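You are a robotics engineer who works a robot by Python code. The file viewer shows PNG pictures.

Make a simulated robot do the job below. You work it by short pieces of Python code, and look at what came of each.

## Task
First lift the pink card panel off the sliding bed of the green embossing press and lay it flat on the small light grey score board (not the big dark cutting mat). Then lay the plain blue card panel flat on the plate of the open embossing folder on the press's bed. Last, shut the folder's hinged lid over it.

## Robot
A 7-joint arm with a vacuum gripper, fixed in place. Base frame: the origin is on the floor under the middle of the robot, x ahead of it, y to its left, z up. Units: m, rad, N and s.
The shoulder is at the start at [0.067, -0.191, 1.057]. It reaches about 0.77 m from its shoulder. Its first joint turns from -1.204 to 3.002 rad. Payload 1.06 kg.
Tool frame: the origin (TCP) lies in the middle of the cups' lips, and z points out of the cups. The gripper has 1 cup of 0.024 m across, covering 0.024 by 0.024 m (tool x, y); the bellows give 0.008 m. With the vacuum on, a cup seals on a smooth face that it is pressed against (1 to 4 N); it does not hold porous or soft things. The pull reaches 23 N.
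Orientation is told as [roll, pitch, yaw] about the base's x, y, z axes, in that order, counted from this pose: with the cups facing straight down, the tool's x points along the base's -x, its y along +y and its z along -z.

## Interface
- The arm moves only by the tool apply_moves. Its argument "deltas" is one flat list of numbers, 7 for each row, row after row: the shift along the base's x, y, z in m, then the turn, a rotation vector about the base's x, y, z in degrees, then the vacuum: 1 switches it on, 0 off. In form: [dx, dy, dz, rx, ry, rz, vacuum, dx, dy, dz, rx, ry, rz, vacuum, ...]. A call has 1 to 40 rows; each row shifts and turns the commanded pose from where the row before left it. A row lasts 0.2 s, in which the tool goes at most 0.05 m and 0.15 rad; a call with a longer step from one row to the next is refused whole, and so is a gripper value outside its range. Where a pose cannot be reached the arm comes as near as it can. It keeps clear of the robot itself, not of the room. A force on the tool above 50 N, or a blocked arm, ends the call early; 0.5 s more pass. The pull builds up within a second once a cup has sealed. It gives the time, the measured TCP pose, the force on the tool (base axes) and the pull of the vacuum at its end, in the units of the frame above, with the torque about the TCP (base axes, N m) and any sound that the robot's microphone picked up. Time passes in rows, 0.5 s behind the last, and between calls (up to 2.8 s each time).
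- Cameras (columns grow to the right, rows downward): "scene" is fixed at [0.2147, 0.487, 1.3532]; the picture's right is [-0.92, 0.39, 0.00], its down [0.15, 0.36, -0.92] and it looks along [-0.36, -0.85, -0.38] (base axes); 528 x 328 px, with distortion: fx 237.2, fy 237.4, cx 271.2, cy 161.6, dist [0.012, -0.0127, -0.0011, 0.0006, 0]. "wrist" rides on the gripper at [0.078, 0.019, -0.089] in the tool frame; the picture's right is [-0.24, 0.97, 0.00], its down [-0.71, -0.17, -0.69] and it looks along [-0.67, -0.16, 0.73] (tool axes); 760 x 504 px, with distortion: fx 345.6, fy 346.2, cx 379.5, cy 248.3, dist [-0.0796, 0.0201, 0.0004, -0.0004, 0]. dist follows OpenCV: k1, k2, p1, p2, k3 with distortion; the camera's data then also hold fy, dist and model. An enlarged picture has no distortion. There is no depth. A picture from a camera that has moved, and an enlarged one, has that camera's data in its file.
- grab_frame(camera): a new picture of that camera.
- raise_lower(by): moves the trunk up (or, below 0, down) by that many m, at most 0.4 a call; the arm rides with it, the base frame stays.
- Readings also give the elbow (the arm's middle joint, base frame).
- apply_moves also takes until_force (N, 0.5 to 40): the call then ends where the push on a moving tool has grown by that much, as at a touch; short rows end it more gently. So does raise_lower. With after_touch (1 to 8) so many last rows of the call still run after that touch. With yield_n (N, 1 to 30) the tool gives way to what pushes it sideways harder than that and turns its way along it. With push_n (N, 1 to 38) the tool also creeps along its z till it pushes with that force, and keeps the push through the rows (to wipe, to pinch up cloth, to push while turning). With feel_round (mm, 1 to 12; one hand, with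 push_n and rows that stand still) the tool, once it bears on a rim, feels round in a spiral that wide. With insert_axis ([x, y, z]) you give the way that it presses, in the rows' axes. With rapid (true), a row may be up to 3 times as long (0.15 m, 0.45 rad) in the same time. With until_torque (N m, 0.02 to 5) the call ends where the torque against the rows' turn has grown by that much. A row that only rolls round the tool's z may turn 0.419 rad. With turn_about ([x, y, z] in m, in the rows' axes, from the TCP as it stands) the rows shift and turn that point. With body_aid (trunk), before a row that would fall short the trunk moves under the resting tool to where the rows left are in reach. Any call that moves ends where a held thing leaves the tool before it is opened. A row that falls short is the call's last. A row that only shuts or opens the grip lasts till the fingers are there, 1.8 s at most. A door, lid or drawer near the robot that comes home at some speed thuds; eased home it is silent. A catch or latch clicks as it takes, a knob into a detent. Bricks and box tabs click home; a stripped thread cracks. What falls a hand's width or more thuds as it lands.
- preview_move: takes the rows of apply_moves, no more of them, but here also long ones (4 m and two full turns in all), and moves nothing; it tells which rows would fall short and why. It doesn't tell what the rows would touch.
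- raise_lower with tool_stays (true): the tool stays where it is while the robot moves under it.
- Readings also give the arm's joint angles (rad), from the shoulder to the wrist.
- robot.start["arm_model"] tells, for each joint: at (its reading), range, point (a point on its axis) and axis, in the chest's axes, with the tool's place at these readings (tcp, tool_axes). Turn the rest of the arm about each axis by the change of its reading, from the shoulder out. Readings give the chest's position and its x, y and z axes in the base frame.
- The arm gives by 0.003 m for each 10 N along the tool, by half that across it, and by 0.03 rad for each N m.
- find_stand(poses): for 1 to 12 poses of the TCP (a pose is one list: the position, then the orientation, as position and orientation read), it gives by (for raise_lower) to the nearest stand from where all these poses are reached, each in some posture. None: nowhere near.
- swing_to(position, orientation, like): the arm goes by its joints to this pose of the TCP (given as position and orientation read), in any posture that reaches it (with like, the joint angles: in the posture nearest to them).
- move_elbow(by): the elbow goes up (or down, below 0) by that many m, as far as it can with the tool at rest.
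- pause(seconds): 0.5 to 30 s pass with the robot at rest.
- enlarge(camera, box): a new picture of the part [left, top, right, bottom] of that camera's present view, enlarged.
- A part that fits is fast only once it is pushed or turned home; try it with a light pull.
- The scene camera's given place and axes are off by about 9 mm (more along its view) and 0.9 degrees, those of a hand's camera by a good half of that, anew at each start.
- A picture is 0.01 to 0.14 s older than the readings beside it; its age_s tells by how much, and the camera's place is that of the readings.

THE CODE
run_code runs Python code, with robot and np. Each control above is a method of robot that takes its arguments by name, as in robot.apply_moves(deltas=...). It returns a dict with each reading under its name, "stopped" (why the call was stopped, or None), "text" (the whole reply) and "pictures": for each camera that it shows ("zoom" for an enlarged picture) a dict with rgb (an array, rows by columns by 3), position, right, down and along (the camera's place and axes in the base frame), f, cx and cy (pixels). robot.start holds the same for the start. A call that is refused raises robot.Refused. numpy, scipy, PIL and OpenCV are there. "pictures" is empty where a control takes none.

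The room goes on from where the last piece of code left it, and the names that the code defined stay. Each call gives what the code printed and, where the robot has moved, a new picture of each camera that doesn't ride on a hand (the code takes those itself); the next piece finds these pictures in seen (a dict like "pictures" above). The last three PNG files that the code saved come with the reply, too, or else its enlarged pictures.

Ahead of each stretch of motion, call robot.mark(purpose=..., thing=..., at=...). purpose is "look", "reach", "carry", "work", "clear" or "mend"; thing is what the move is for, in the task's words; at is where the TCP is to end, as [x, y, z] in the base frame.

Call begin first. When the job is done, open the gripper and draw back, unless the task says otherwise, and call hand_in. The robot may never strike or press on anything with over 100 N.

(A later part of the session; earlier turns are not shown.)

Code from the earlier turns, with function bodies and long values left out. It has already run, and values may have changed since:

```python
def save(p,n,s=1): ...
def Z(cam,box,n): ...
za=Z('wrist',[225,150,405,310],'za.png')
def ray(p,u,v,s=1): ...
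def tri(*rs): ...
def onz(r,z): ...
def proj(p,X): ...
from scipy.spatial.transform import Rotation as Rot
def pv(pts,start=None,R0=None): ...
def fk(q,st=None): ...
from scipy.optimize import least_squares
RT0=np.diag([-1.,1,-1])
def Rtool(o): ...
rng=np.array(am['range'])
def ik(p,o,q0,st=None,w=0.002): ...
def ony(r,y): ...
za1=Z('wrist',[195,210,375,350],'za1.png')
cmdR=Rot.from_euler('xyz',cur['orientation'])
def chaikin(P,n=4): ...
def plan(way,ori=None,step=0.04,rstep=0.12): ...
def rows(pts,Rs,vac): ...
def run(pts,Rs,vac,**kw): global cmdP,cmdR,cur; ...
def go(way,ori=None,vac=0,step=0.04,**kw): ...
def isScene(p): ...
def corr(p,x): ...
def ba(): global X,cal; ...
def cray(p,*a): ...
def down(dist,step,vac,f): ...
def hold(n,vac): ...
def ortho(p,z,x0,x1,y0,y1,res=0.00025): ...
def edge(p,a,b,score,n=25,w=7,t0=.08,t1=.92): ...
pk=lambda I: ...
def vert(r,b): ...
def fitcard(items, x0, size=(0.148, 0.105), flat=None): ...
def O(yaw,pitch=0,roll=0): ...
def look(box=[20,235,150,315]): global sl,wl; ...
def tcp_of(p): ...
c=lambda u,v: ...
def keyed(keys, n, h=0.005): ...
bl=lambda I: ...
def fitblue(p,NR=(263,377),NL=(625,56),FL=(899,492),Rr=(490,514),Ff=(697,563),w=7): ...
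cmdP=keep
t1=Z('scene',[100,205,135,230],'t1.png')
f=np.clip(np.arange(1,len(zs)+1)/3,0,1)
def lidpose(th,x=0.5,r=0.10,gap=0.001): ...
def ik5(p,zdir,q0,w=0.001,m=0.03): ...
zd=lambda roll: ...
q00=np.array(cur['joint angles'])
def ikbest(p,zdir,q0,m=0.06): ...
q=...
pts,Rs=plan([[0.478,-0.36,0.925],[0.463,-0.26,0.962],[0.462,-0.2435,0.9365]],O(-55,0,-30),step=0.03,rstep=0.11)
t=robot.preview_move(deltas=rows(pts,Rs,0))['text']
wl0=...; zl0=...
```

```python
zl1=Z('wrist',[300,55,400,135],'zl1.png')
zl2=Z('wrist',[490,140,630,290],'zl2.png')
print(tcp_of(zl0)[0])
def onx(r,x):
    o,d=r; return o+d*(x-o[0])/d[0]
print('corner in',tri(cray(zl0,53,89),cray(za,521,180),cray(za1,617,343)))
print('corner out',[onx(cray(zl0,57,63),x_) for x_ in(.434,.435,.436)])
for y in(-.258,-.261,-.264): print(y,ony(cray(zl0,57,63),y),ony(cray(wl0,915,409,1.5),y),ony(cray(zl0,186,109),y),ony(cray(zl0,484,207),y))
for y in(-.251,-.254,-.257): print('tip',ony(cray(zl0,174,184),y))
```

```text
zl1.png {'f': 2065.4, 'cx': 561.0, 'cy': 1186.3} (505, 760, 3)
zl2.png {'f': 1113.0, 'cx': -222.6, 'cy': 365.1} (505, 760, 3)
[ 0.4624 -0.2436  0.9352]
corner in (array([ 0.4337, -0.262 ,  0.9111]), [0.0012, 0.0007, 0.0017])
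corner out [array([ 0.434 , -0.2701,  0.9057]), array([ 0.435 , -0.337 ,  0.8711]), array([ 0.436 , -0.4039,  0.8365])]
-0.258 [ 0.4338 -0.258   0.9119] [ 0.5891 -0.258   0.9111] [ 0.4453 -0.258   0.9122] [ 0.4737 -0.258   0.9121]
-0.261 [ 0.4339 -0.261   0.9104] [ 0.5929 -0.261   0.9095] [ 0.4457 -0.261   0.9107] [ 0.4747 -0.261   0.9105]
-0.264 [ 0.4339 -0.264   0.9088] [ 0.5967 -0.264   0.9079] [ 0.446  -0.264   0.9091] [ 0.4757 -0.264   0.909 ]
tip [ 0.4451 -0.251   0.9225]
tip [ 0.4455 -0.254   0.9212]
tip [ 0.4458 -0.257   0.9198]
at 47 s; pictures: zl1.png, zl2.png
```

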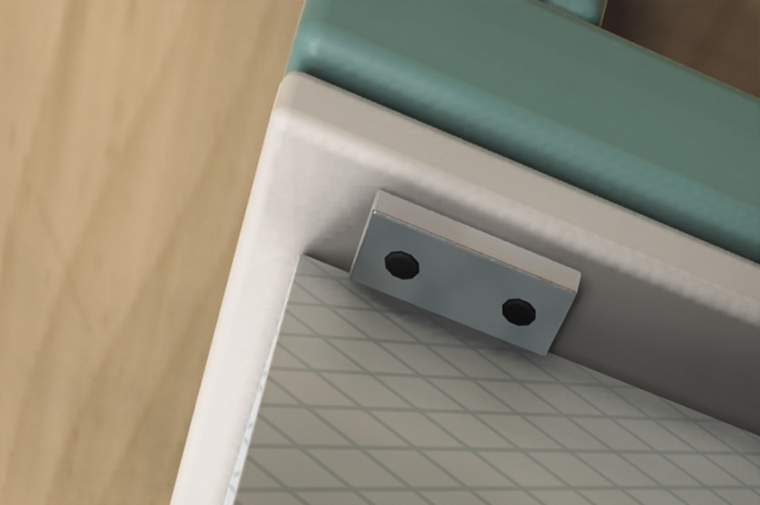

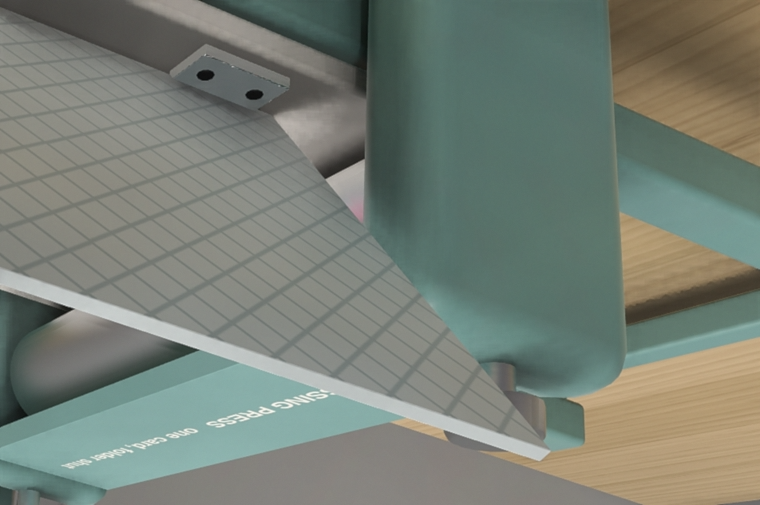

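```python
for z in(.806,.808,.810): print(z,onz(cray(zl1,302,254),z),onz(cray(zl2,275,115),z))
rs=[cray(zl1,302,254),cray(zl2,275,115),cray(zl2,551,452),cray(zl0,57,63)]
for W in(.164,.166,.168):
    def f(x):
        Q=x[:3]+Rot.from_euler('xyz',x[3:6]).apply([[0,0,0],[W,0,0],[W,0,x[6]],[0,0,x[6]]])
        f.Q=Q;return np.concatenate([np.cross(q-o,d) for q,(o,d) in zip(Q,rs)])*1000
    r=least_squares(f,[.434,-.333,.808,-.6,0,0,.125],x_scale=.001);f(r.x);print(W,np.degrees(r.x[3:6]),r.x[6],r.cost,f.Q)
```

```text
0.806 [ 0.4341 -0.3377  0.806 ] [ 0.6011 -0.3367  0.806 ]
0.808 [ 0.4341 -0.3353  0.808 ] [ 0.5991 -0.3343  0.808 ]
0.81 [ 0.434  -0.3329  0.81  ] [ 0.5971 -0.3319  0.81  ]
0.164 [-34.8024   0.0218   0.2109] 0.12121806251167853 0.03042793977787174 [[ 0.4341 -0.3338  0.8091]
 [ 0.5981 -0.3332  0.8091]
 [ 0.5979 -0.264   0.9086]
 [ 0.4339 -0.2646  0.9087]]
0.166 [-34.8024   0.0218   0.2109] 0.12269633159657038 0.031174609924127444 [[ 0.4341 -0.3362  0.8071]
 [ 0.6001 -0.3356  0.807 ]
 [ 0.5999 -0.2656  0.9078]
 [ 0.4339 -0.2662  0.9079]]
0.168 [-34.8024   0.0218   0.2109] 0.12417460067026709 0.03193033061760924 [[ 0.4341 -0.3387  0.8051]
 [ 0.6021 -0.338   0.805 ]
 [ 0.6019 -0.2672  0.907 ]
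 [ 0.4339 -0.2678  0.907 ]]
at 47 s; pictures: none, as the robot has not moved
```

```python
H=np.array([0,-0.3362,0.8083])
print(lidpose(124.8,0.4615,0.137,0.0))
robot.mark(purpose='reach',thing="folder's hinged lid",at=[0.461,-0.261,0.917])
end=np.array([0.461,-0.2611,0.9175]);u=np.array([0,.571,.821])
pts=np.array([end+u*d for d in(0.020,0.013,0.008,0.005,0.003,0.0015,0,0,0,0)])
Rs=Rot.from_euler('xyz',[O(-55,0,a) for a in(-31,-32.5,-34,-34,-34,-34,-34,-34,-34,-34)],degrees=True)
run(pts,Rs,0); look([85,185,150,240])
def comp():
    z=robot.enlarge(camera='wrist',box=[335,200,435,300])['pictures']['zoom'];save(z,'zu.png');print(tcp_of(z)[0]);return z
zu=comp()
```

```text
[ 0.4615 -0.258   0.9208]
t: 49.6
position: [0.4594, -0.2602, 0.9183]
orientation: [-0.365, -0.468, -0.868]
force: [2.6, 2.0, 2.9]
mean force: [2.38, 1.82, 3.33]
torque: [-0.03, 0.03, -0.02]
pull: 0.0
joint angles: [0.152, 2.548, 0.73, 1.604, -1.267, 1.817, -1.616]
elbow: [0.2541, -0.3433, 1.1034]
joints allow a turn about the tool's z of: [4.538, -1.396]
trunk travel left (down, up): [-0.181, 0.312]
chest position: [0.0834, 0.0003, 0.9027]
chest axes: [[0.7702, -0.0002, -0.6378], [0.0, 1.0, -0.0003], [0.6378, 0.0002, 0.7702]]
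[ 0.4614 -0.2597  0.9188]
at 50 s; pictures: scene, wl.png, sl.png, zu.png
```

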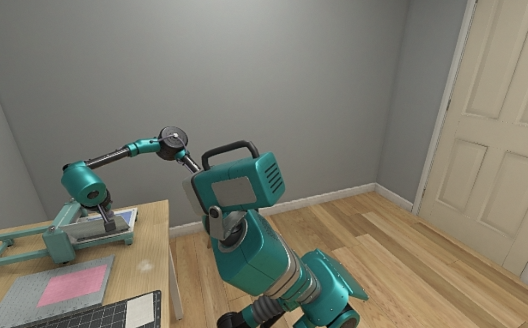

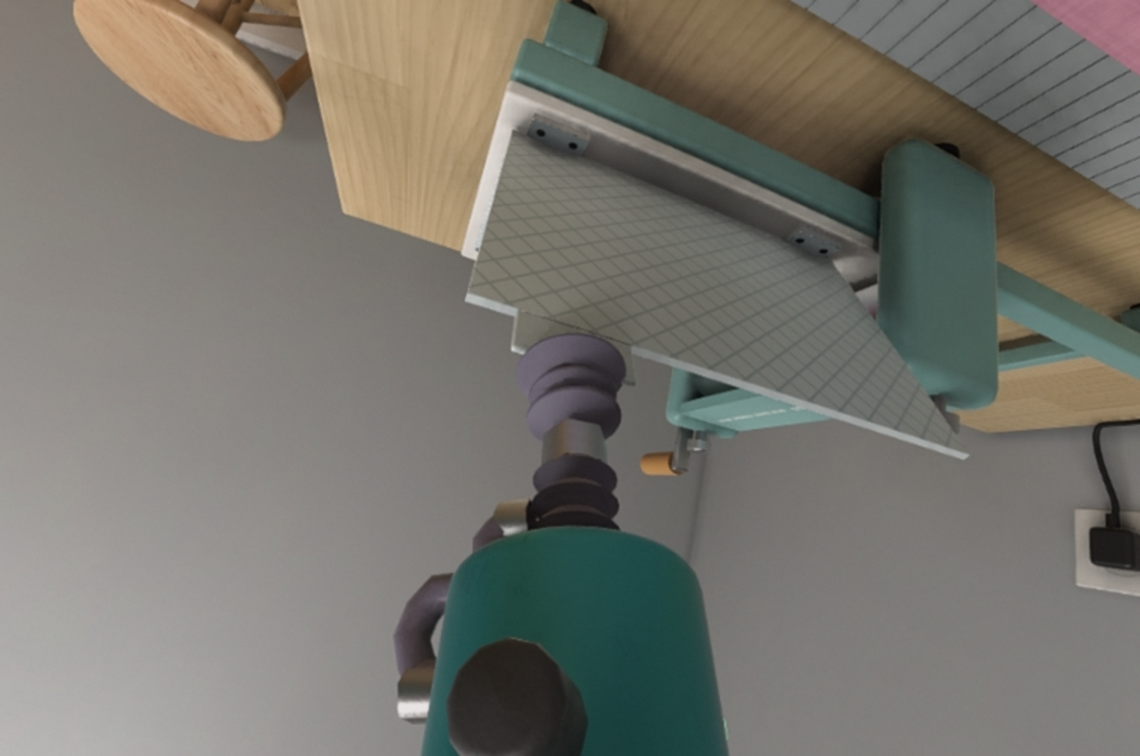

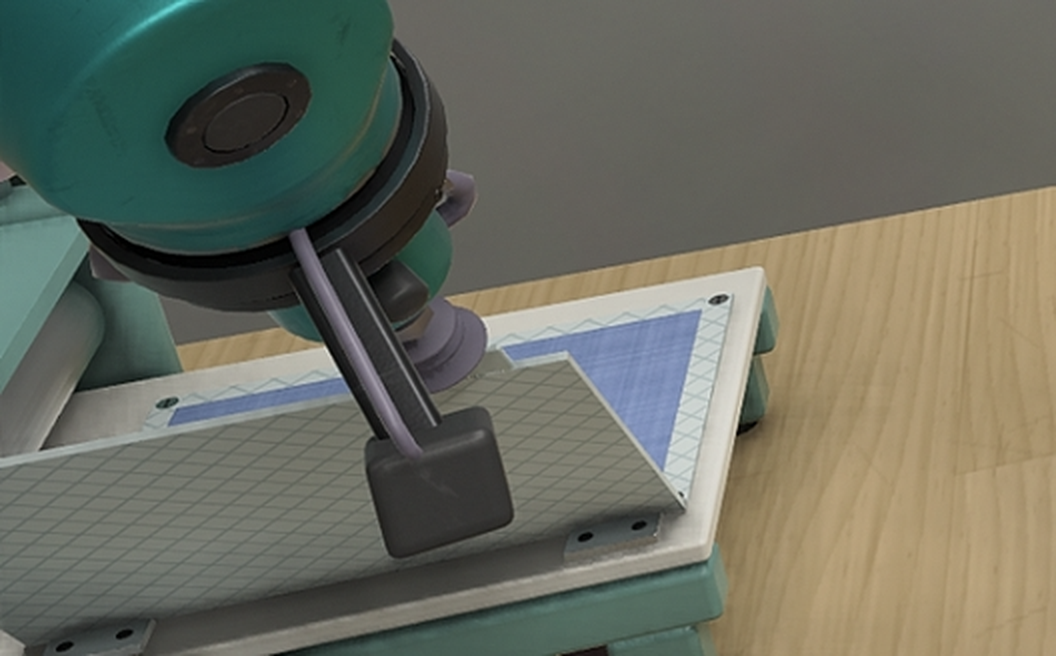

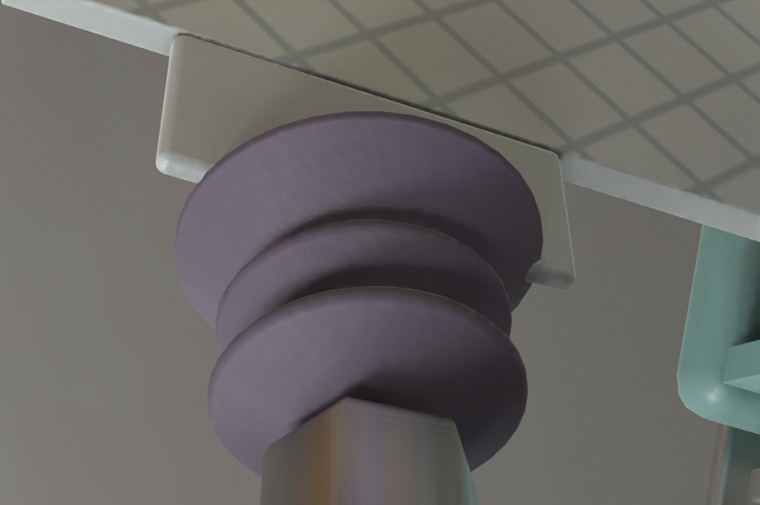

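```python
def arc(t0,t1,r0,r1,lag0=0,lag1=0,dmax=4.5,x=0.461,tail=0):
    for n in range(2,41):
        w=np.minimum(1,np.minimum(np.arange(n)+1,n-np.arange(n))/3.); w=w/w.sum()
        if w.max()*abs(t1-t0)<=dmax: break
    f=np.r_[np.cumsum(w),np.ones(tail)]
    pts=np.array([lidpose(t0+(t1-t0)*s,x,r0+(r1-r0)*s,0) for s in f])
    Rs=Rot.from_euler('xyz',[O(-55,0,90-(t0+(t1-t0)*s)-(lag0+(lag1-lag0)*s)) for s in f],degrees=True)
    return pts,Rs
print(robot.preview_move(deltas=rows(*arc(124.5,5,.1325,.133,0,12),0))['text'])
pts,Rs=arc(124.5,97,.1325,.1333,-0.5,0)
robot.mark(purpose='work',thing="folder's hinged lid",at=pts[-1].round(3).tolist())
run(pts,Rs,0); look([75,175,150,245]);zu=comp()
```

```text
would fall short: row 27, 28 (row 27: joint 6 at its end (1 is at the shoulder); short by 0.009 m and 0.07 rad; no clear posture reaches the last pose from here; it does with the tool turned by [-0.052, -0.07, -0.244] rad about the base axes; with body_aid the robot looks for a place from which the rows are in reach)
t: 51.7
position: [0.46, -0.319, 0.9418]
orientation: [-0.067, -0.098, -0.952]
force: [1.1, 0.0, 2.8]
torque: [-0.01, 0.03, 0.0]
pull: 0.1
joint angles: [0.202, 2.239, 0.747, 1.428, -1.122, 1.808, -1.894]
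elbow: [0.2133, -0.4163, 1.058]
joints allow a turn about the tool's z of: [5.061, -1.047]
trunk travel left (down, up): [-0.181, 0.312]
chest position: [0.0834, 0.0001, 0.9027]
chest axes: [[0.7702, 0.0, -0.6378], [0.0, 1.0, 0.0], [0.6378, 0.0, 0.7702]]
[ 0.4616 -0.3197  0.942 ]
at 52 s; pictures: scene, wl.png, sl.png, zu.png
```

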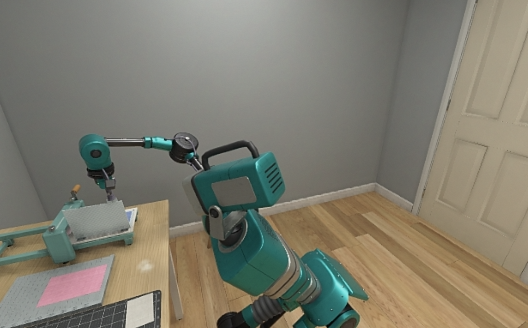

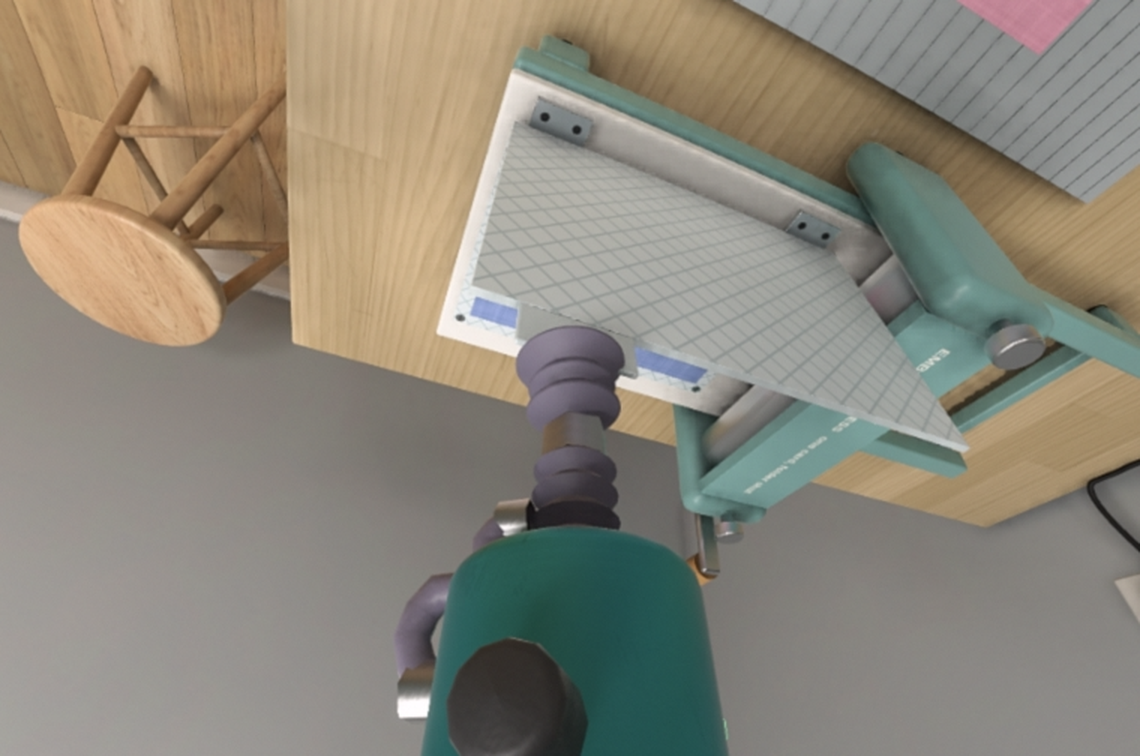

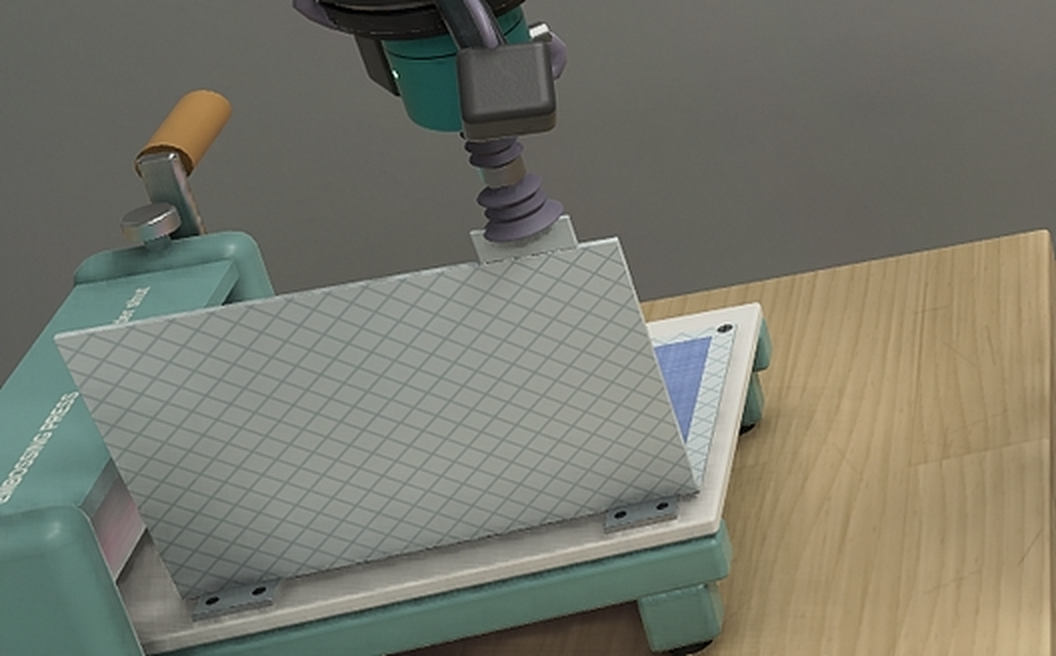

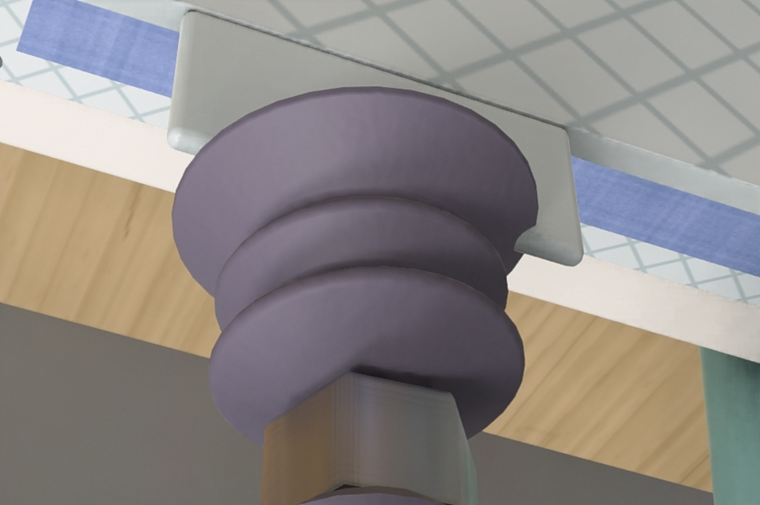

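```python
def arc2(t0,t1,r0,r1,lagE,pE,dmax=4.5,x=0.461,tail=0):
    for n in range(2,41):
        w=np.minimum(1,np.minimum(np.arange(n)+1,n-np.arange(n))/3.); w=w/w.sum()
        if w.max()*abs(t1-t0)<=dmax: break
    f=np.r_[np.cumsum(w),np.ones(tail)];th=t0+(t1-t0)*f
    pts=np.array([lidpose(t,x,r0+(r1-r0)*s,0) for t,s in zip(th,f)])
    Rs=Rot.from_euler('xyz',[O(-55,np.interp(t,[5,97],[pE,0]),90-t-np.interp(t,[5,40],[lagE,0])) for t in th],degrees=True)
    return pts,Rs
for lagE,pE in((14,-5),(18,-5),(22,-5),(10,-8),(14,-8),(18,-8),(8,-11),(12,-11)):
    print(lagE,pE,robot.preview_move(deltas=rows(*arc2(97,5.5,.1333,.130,lagE,pE),0))['text'][:130])
```

```text
14 -5 every row is in reach
18 -5 every row is in reach
22 -5 every row is in reach
10 -8 every row is in reach
14 -8 every row is in reach
18 -8 every row is in reach
8 -11 every row is in reach
12 -11 every row is in reach
at 52 s; pictures: scene
```

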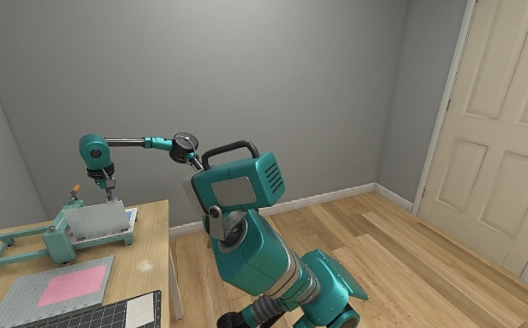

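```python
pts,Rs=arc2(97,48,.1333,.1312,10,-9)
robot.mark(purpose='work',thing="folder's hinged lid",at=pts[-1].round(3).tolist())
run(pts,Rs,0); look([75,175,150,245]);zu=comp()
```

```text
t: 54.6
position: [0.459, -0.4253, 0.9057]
orientation: [0.539, 0.541, -0.84]
force: [1.4, -2.2, 2.3]
torque: [0.0, 0.0, 0.01]
pull: 0.1
joint angles: [-0.01, 1.864, 0.754, 1.031, -0.642, 1.806, -2.334]
elbow: [0.1858, -0.4709, 0.9547]
joints allow a turn about the tool's z of: [5.934, -0.698]
trunk travel left (down, up): [-0.181, 0.312]
chest position: [0.0833, -0.0001, 0.9027]
chest axes: [[0.7703, 0.0002, -0.6377], [0.0, 1.0, 0.0002], [0.6377, -0.0001, 0.7703]]
[ 0.4614 -0.4271  0.9056]
at 55 s; pictures: scene, wl.png, sl.png, zu.png
```

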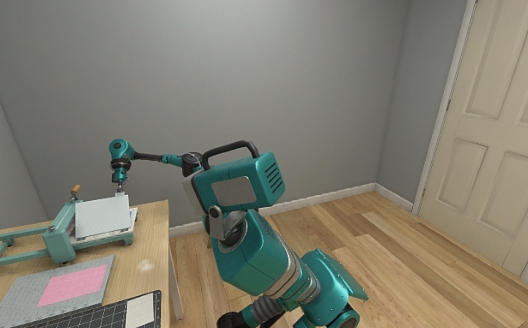

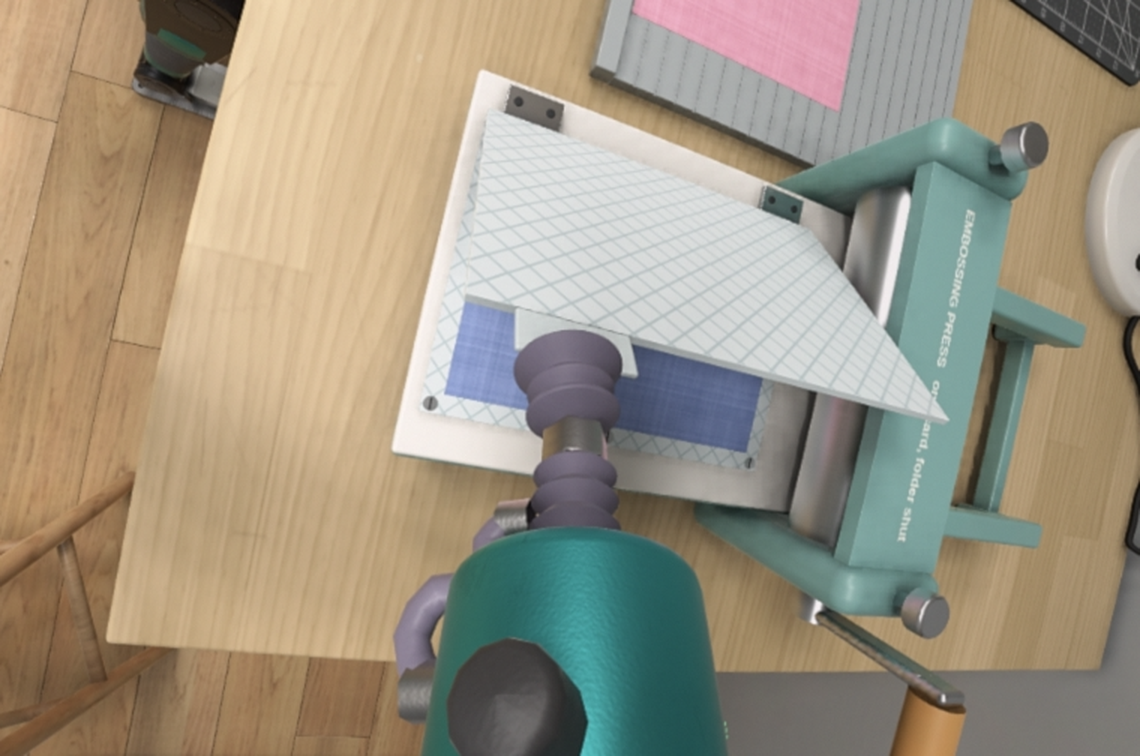

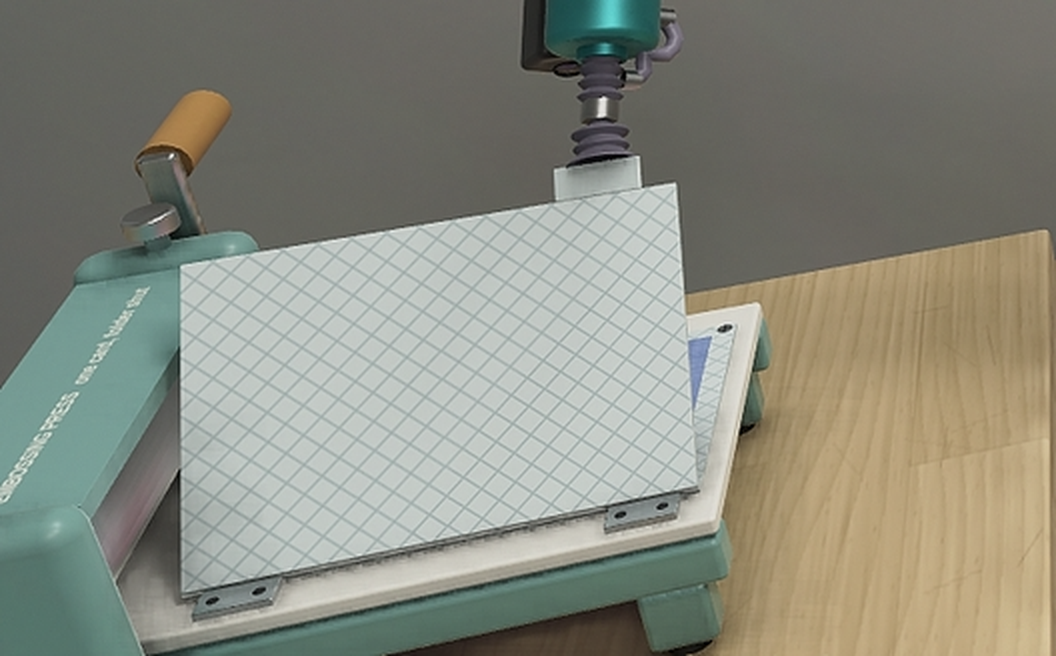

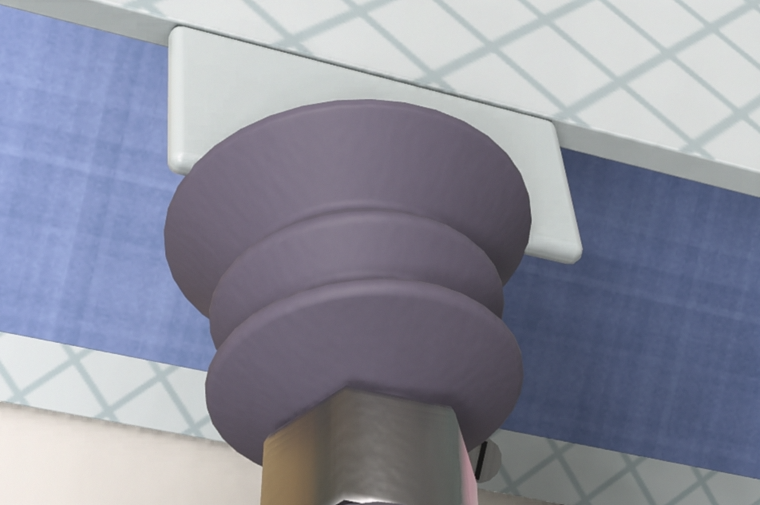

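```python
pts,Rs=arc2(48,5.5,.1312,.1305,10,-9)
t=robot.preview_move(deltas=rows(pts,Rs,0)+[0,-0.010,0.004,0,0,0,0])['text'];print(t)
if t.startswith('every'):
    robot.mark(purpose='work',thing="folder's hinged lid",at=pts[-1].round(3).tolist())
    run(pts,Rs,0); look([75,175,150,245]);zu=comp()
```

```text
every row is in reach
t: 57.6
position: [0.4591, -0.468, 0.8197]
orientation: [1.158, 0.872, -0.484]
force: [-0.2, -2.8, 0.5]
torque: [0.01, -0.03, 0.03]
pull: 0.1
joint angles: [-0.552, 1.838, 0.672, 0.822, 0.065, 1.88, -2.702]
elbow: [0.1973, -0.4794, 0.9003]
joints allow a turn about the tool's z of: [6.109, -0.349]
trunk travel left (down, up): [-0.181, 0.312]
chest position: [0.0834, -0.0001, 0.9027]
chest axes: [[0.7702, 0.0002, -0.6378], [0.0, 1.0, 0.0002], [0.6378, -0.0002, 0.7702]]
[ 0.461  -0.469   0.8194]
at 58 s; pictures: scene, wl.png, sl.png, zu.png
```

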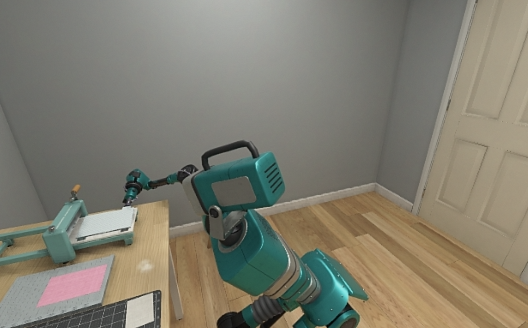

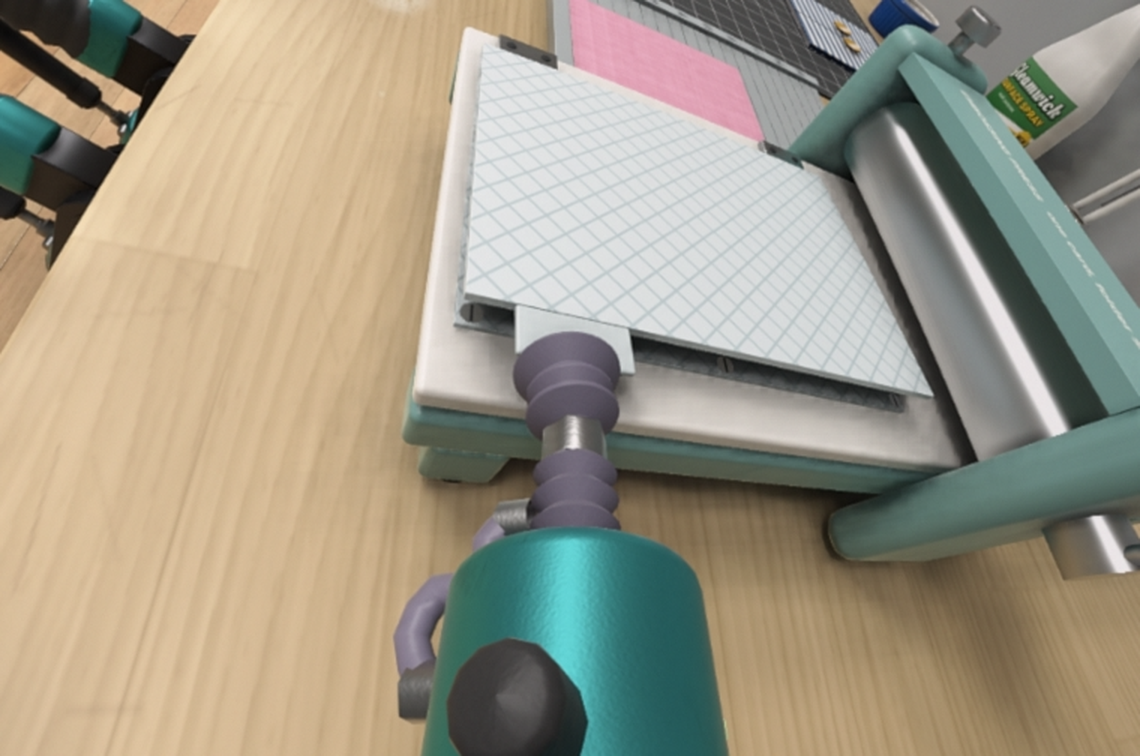

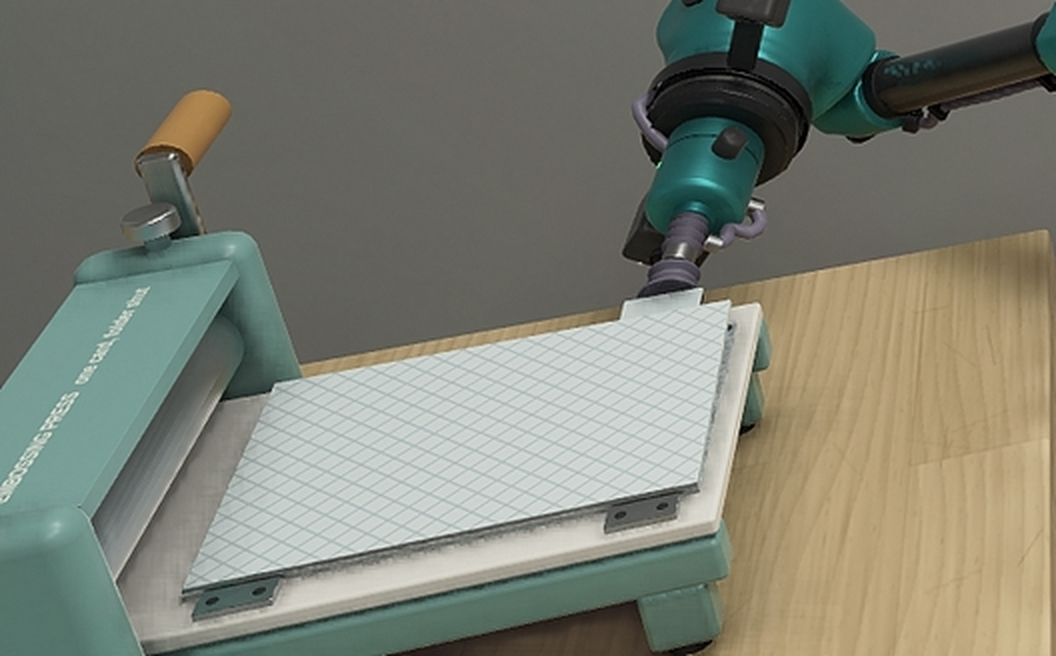

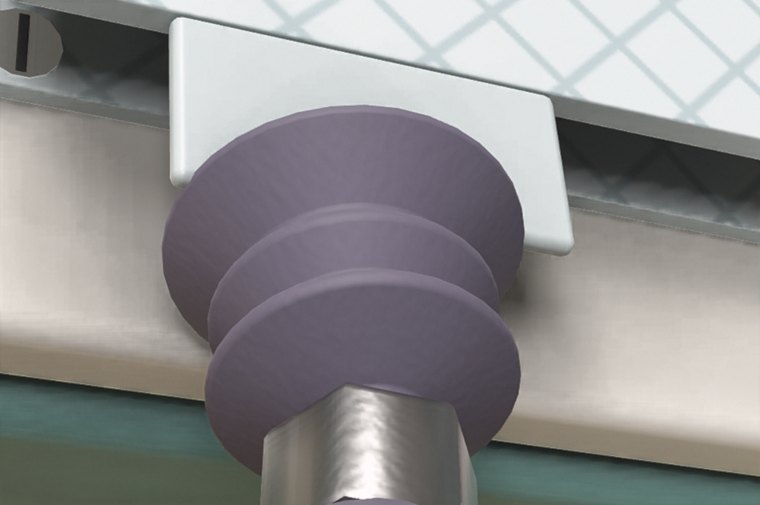

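```python
keep=cmdP.copy()
head=np.array([cmdP+np.array([-0.1,-1,0.12])*d for d in(0.002,0.0045,0.008,0.012)]);cmdP=head[-1]
pts,Rs=plan([[0.45,-0.484,0.85],[0.42,-0.44,0.95]],O(-45,0,15),step=0.035,rstep=0.13)
cmdP=keep;pts=np.r_[head,pts];Rs=Rot.concatenate([cmdR]*4+[Rs])
t=robot.preview_move(deltas=rows(pts,Rs,0))['text'];print(t)
if t.startswith('every'):
    robot.mark(purpose='clear',thing="folder's hinged lid",at=pts[-1].round(3).tolist())
    run(pts,Rs,0); look([75,190,150,250])
    sz=Z('scene',[0,170,200,328],'sz.png');save(sz,'sz.png',2)
```

```text
every row is in reach
t: 61.0
position: [0.4186, -0.4399, 0.9499]
orientation: [0.196, 0.186, -0.766]
force: [0.4, 0.0, 0.0]
torque: [0.03, 0.0, -0.01]
pull: 0.0
joint angles: [0.248, 1.929, 0.785, 1.119, -1.107, 2.021, -2.436]
elbow: [0.1685, -0.4685, 0.9941]
joints allow a turn about the tool's z of: [5.934, -0.524]
trunk travel left (down, up): [-0.181, 0.312]
chest position: [0.0842, 0.0007, 0.9031]
chest axes: [[0.7708, 0.0, -0.6371], [0.0, 1.0, 0.0], [0.6371, 0.0, 0.7708]]
heard: thud
sz.png {'f': 478.3, 'cx': 565.9, 'cy': -17.0} (328, 528, 3)
at 61 s; pictures: scene, wl.png, sl.png, sz.png
```

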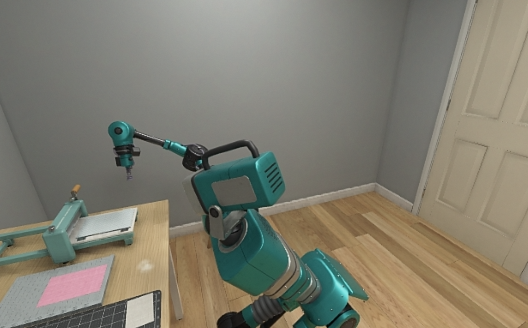

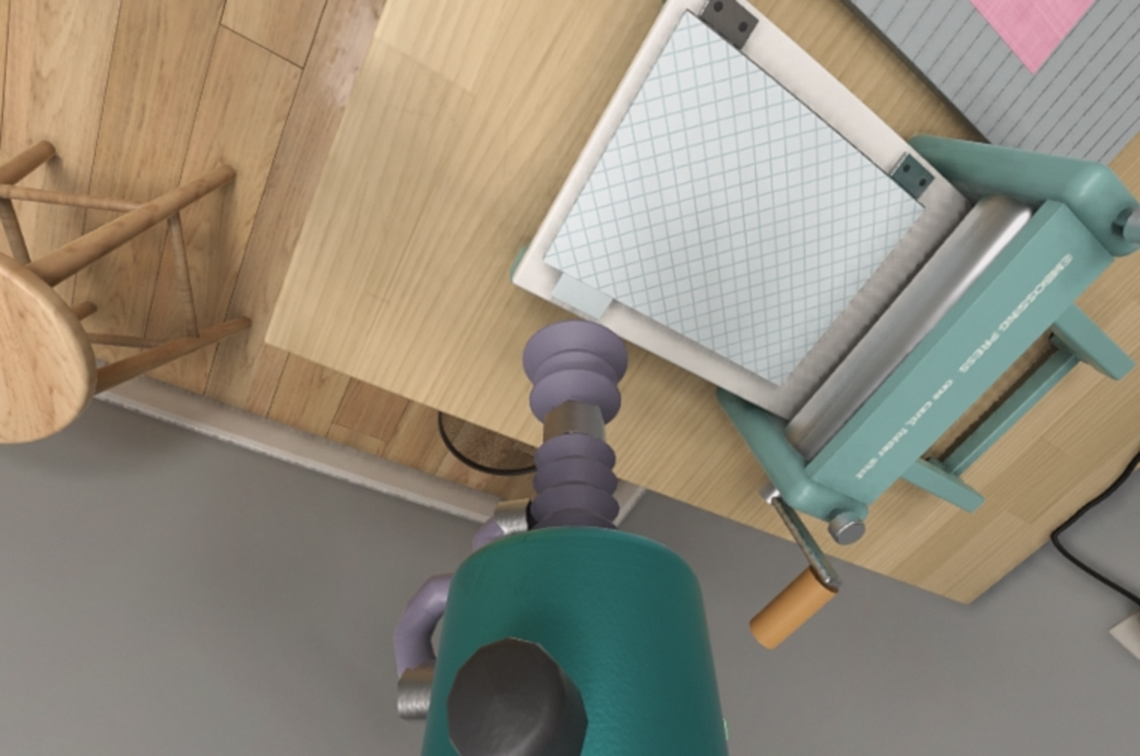

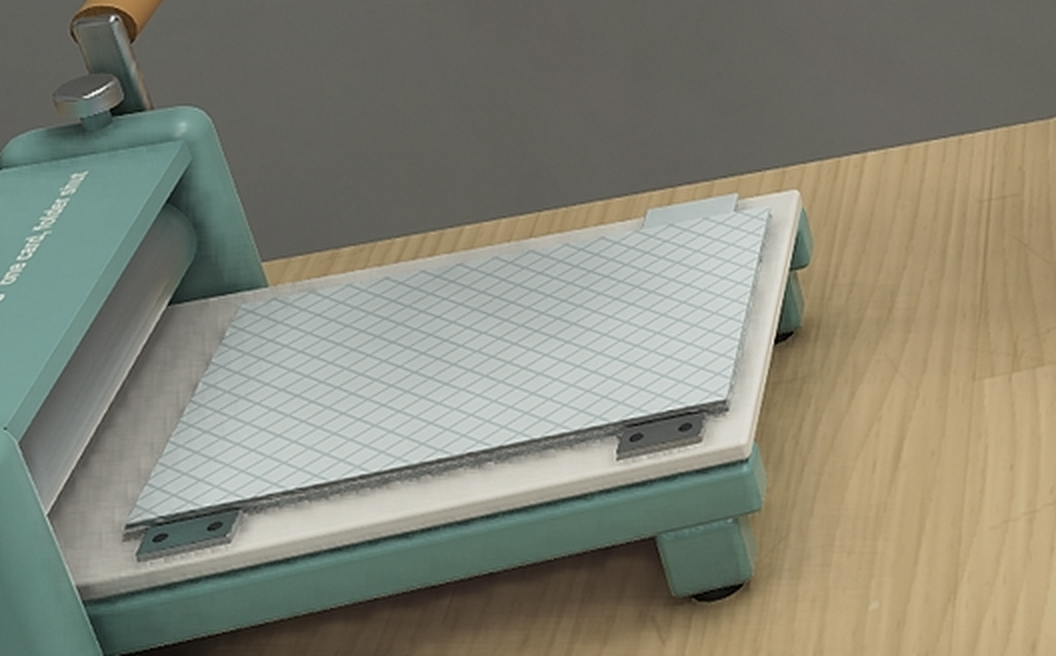

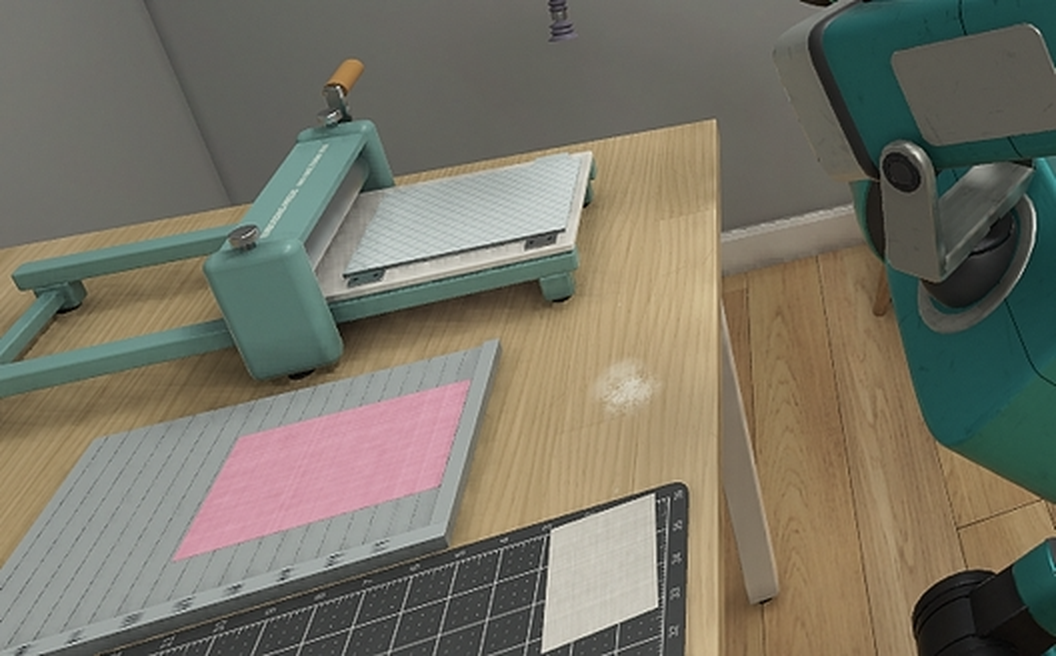

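```python
Q=[tri(cray(wl,*a,1.5),cray(sl,*b,2)) for a,b in(((686,10),(728,401)),((926,208),(124,526)),((544,260),(770,209)),((779,387),(240,302)))]
for q in Q: print(q)
print('lid angle',np.degrees(np.arcsin((Q[2][0][2]+Q[3][0][2]-Q[0][0][2]-Q[1][0][2])/2/0.123)))
g1=Z('scene',[115,200,145,232],'g1.png');save(g1,'g1.png',2)
g2=Z('wrist',[330,0,650,290],'g2.png')
```

```text
(array([ 0.4347, -0.3347,  0.8101]), [0.0006, 0.0006])
(array([ 0.5998, -0.3338,  0.8111]), [0.001, 0.001])
(array([ 0.4354, -0.4567,  0.8097]), [0.0002, 0.0002])
(array([ 0.5997, -0.4575,  0.8114]), [0.0012, 0.0012])
lid angle -0.004524872459271652
g1.png {'f': 2440.1, 'cx': 1715.3, 'cy': -395.4} (328, 528, 3)
g2.png {'f': 561.5, 'cx': 185.0, 'cy': 433.7} (505, 760, 3)
at 61 s; pictures: g1.png, g2.png
```

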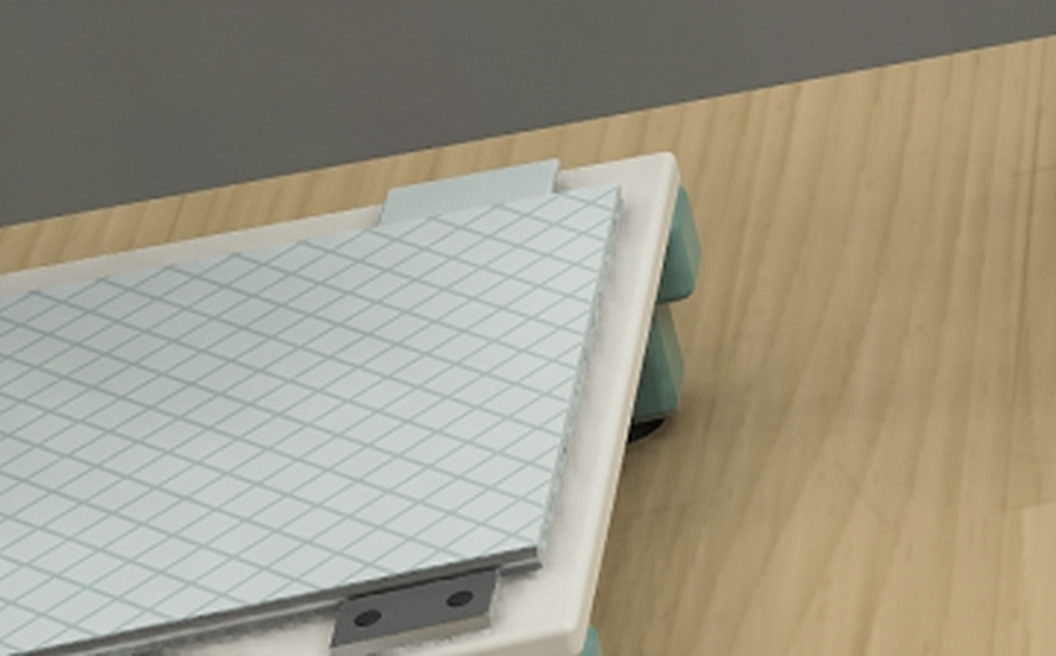

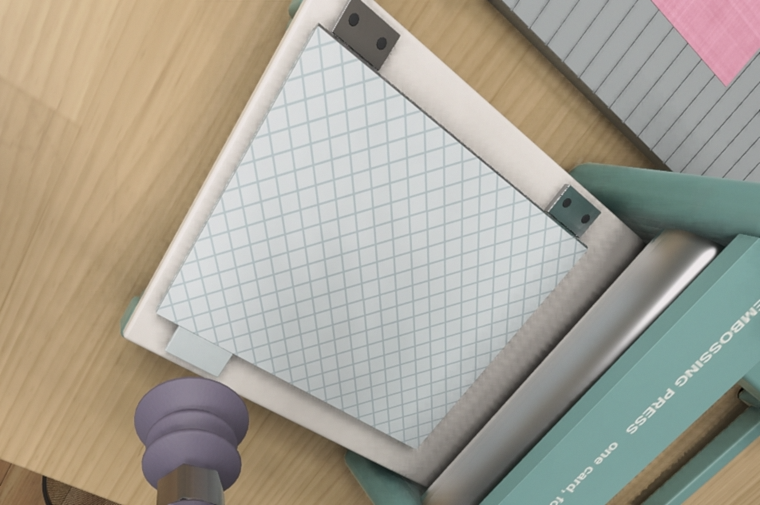

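Request:
hand_in()

```text
Handed in.
```

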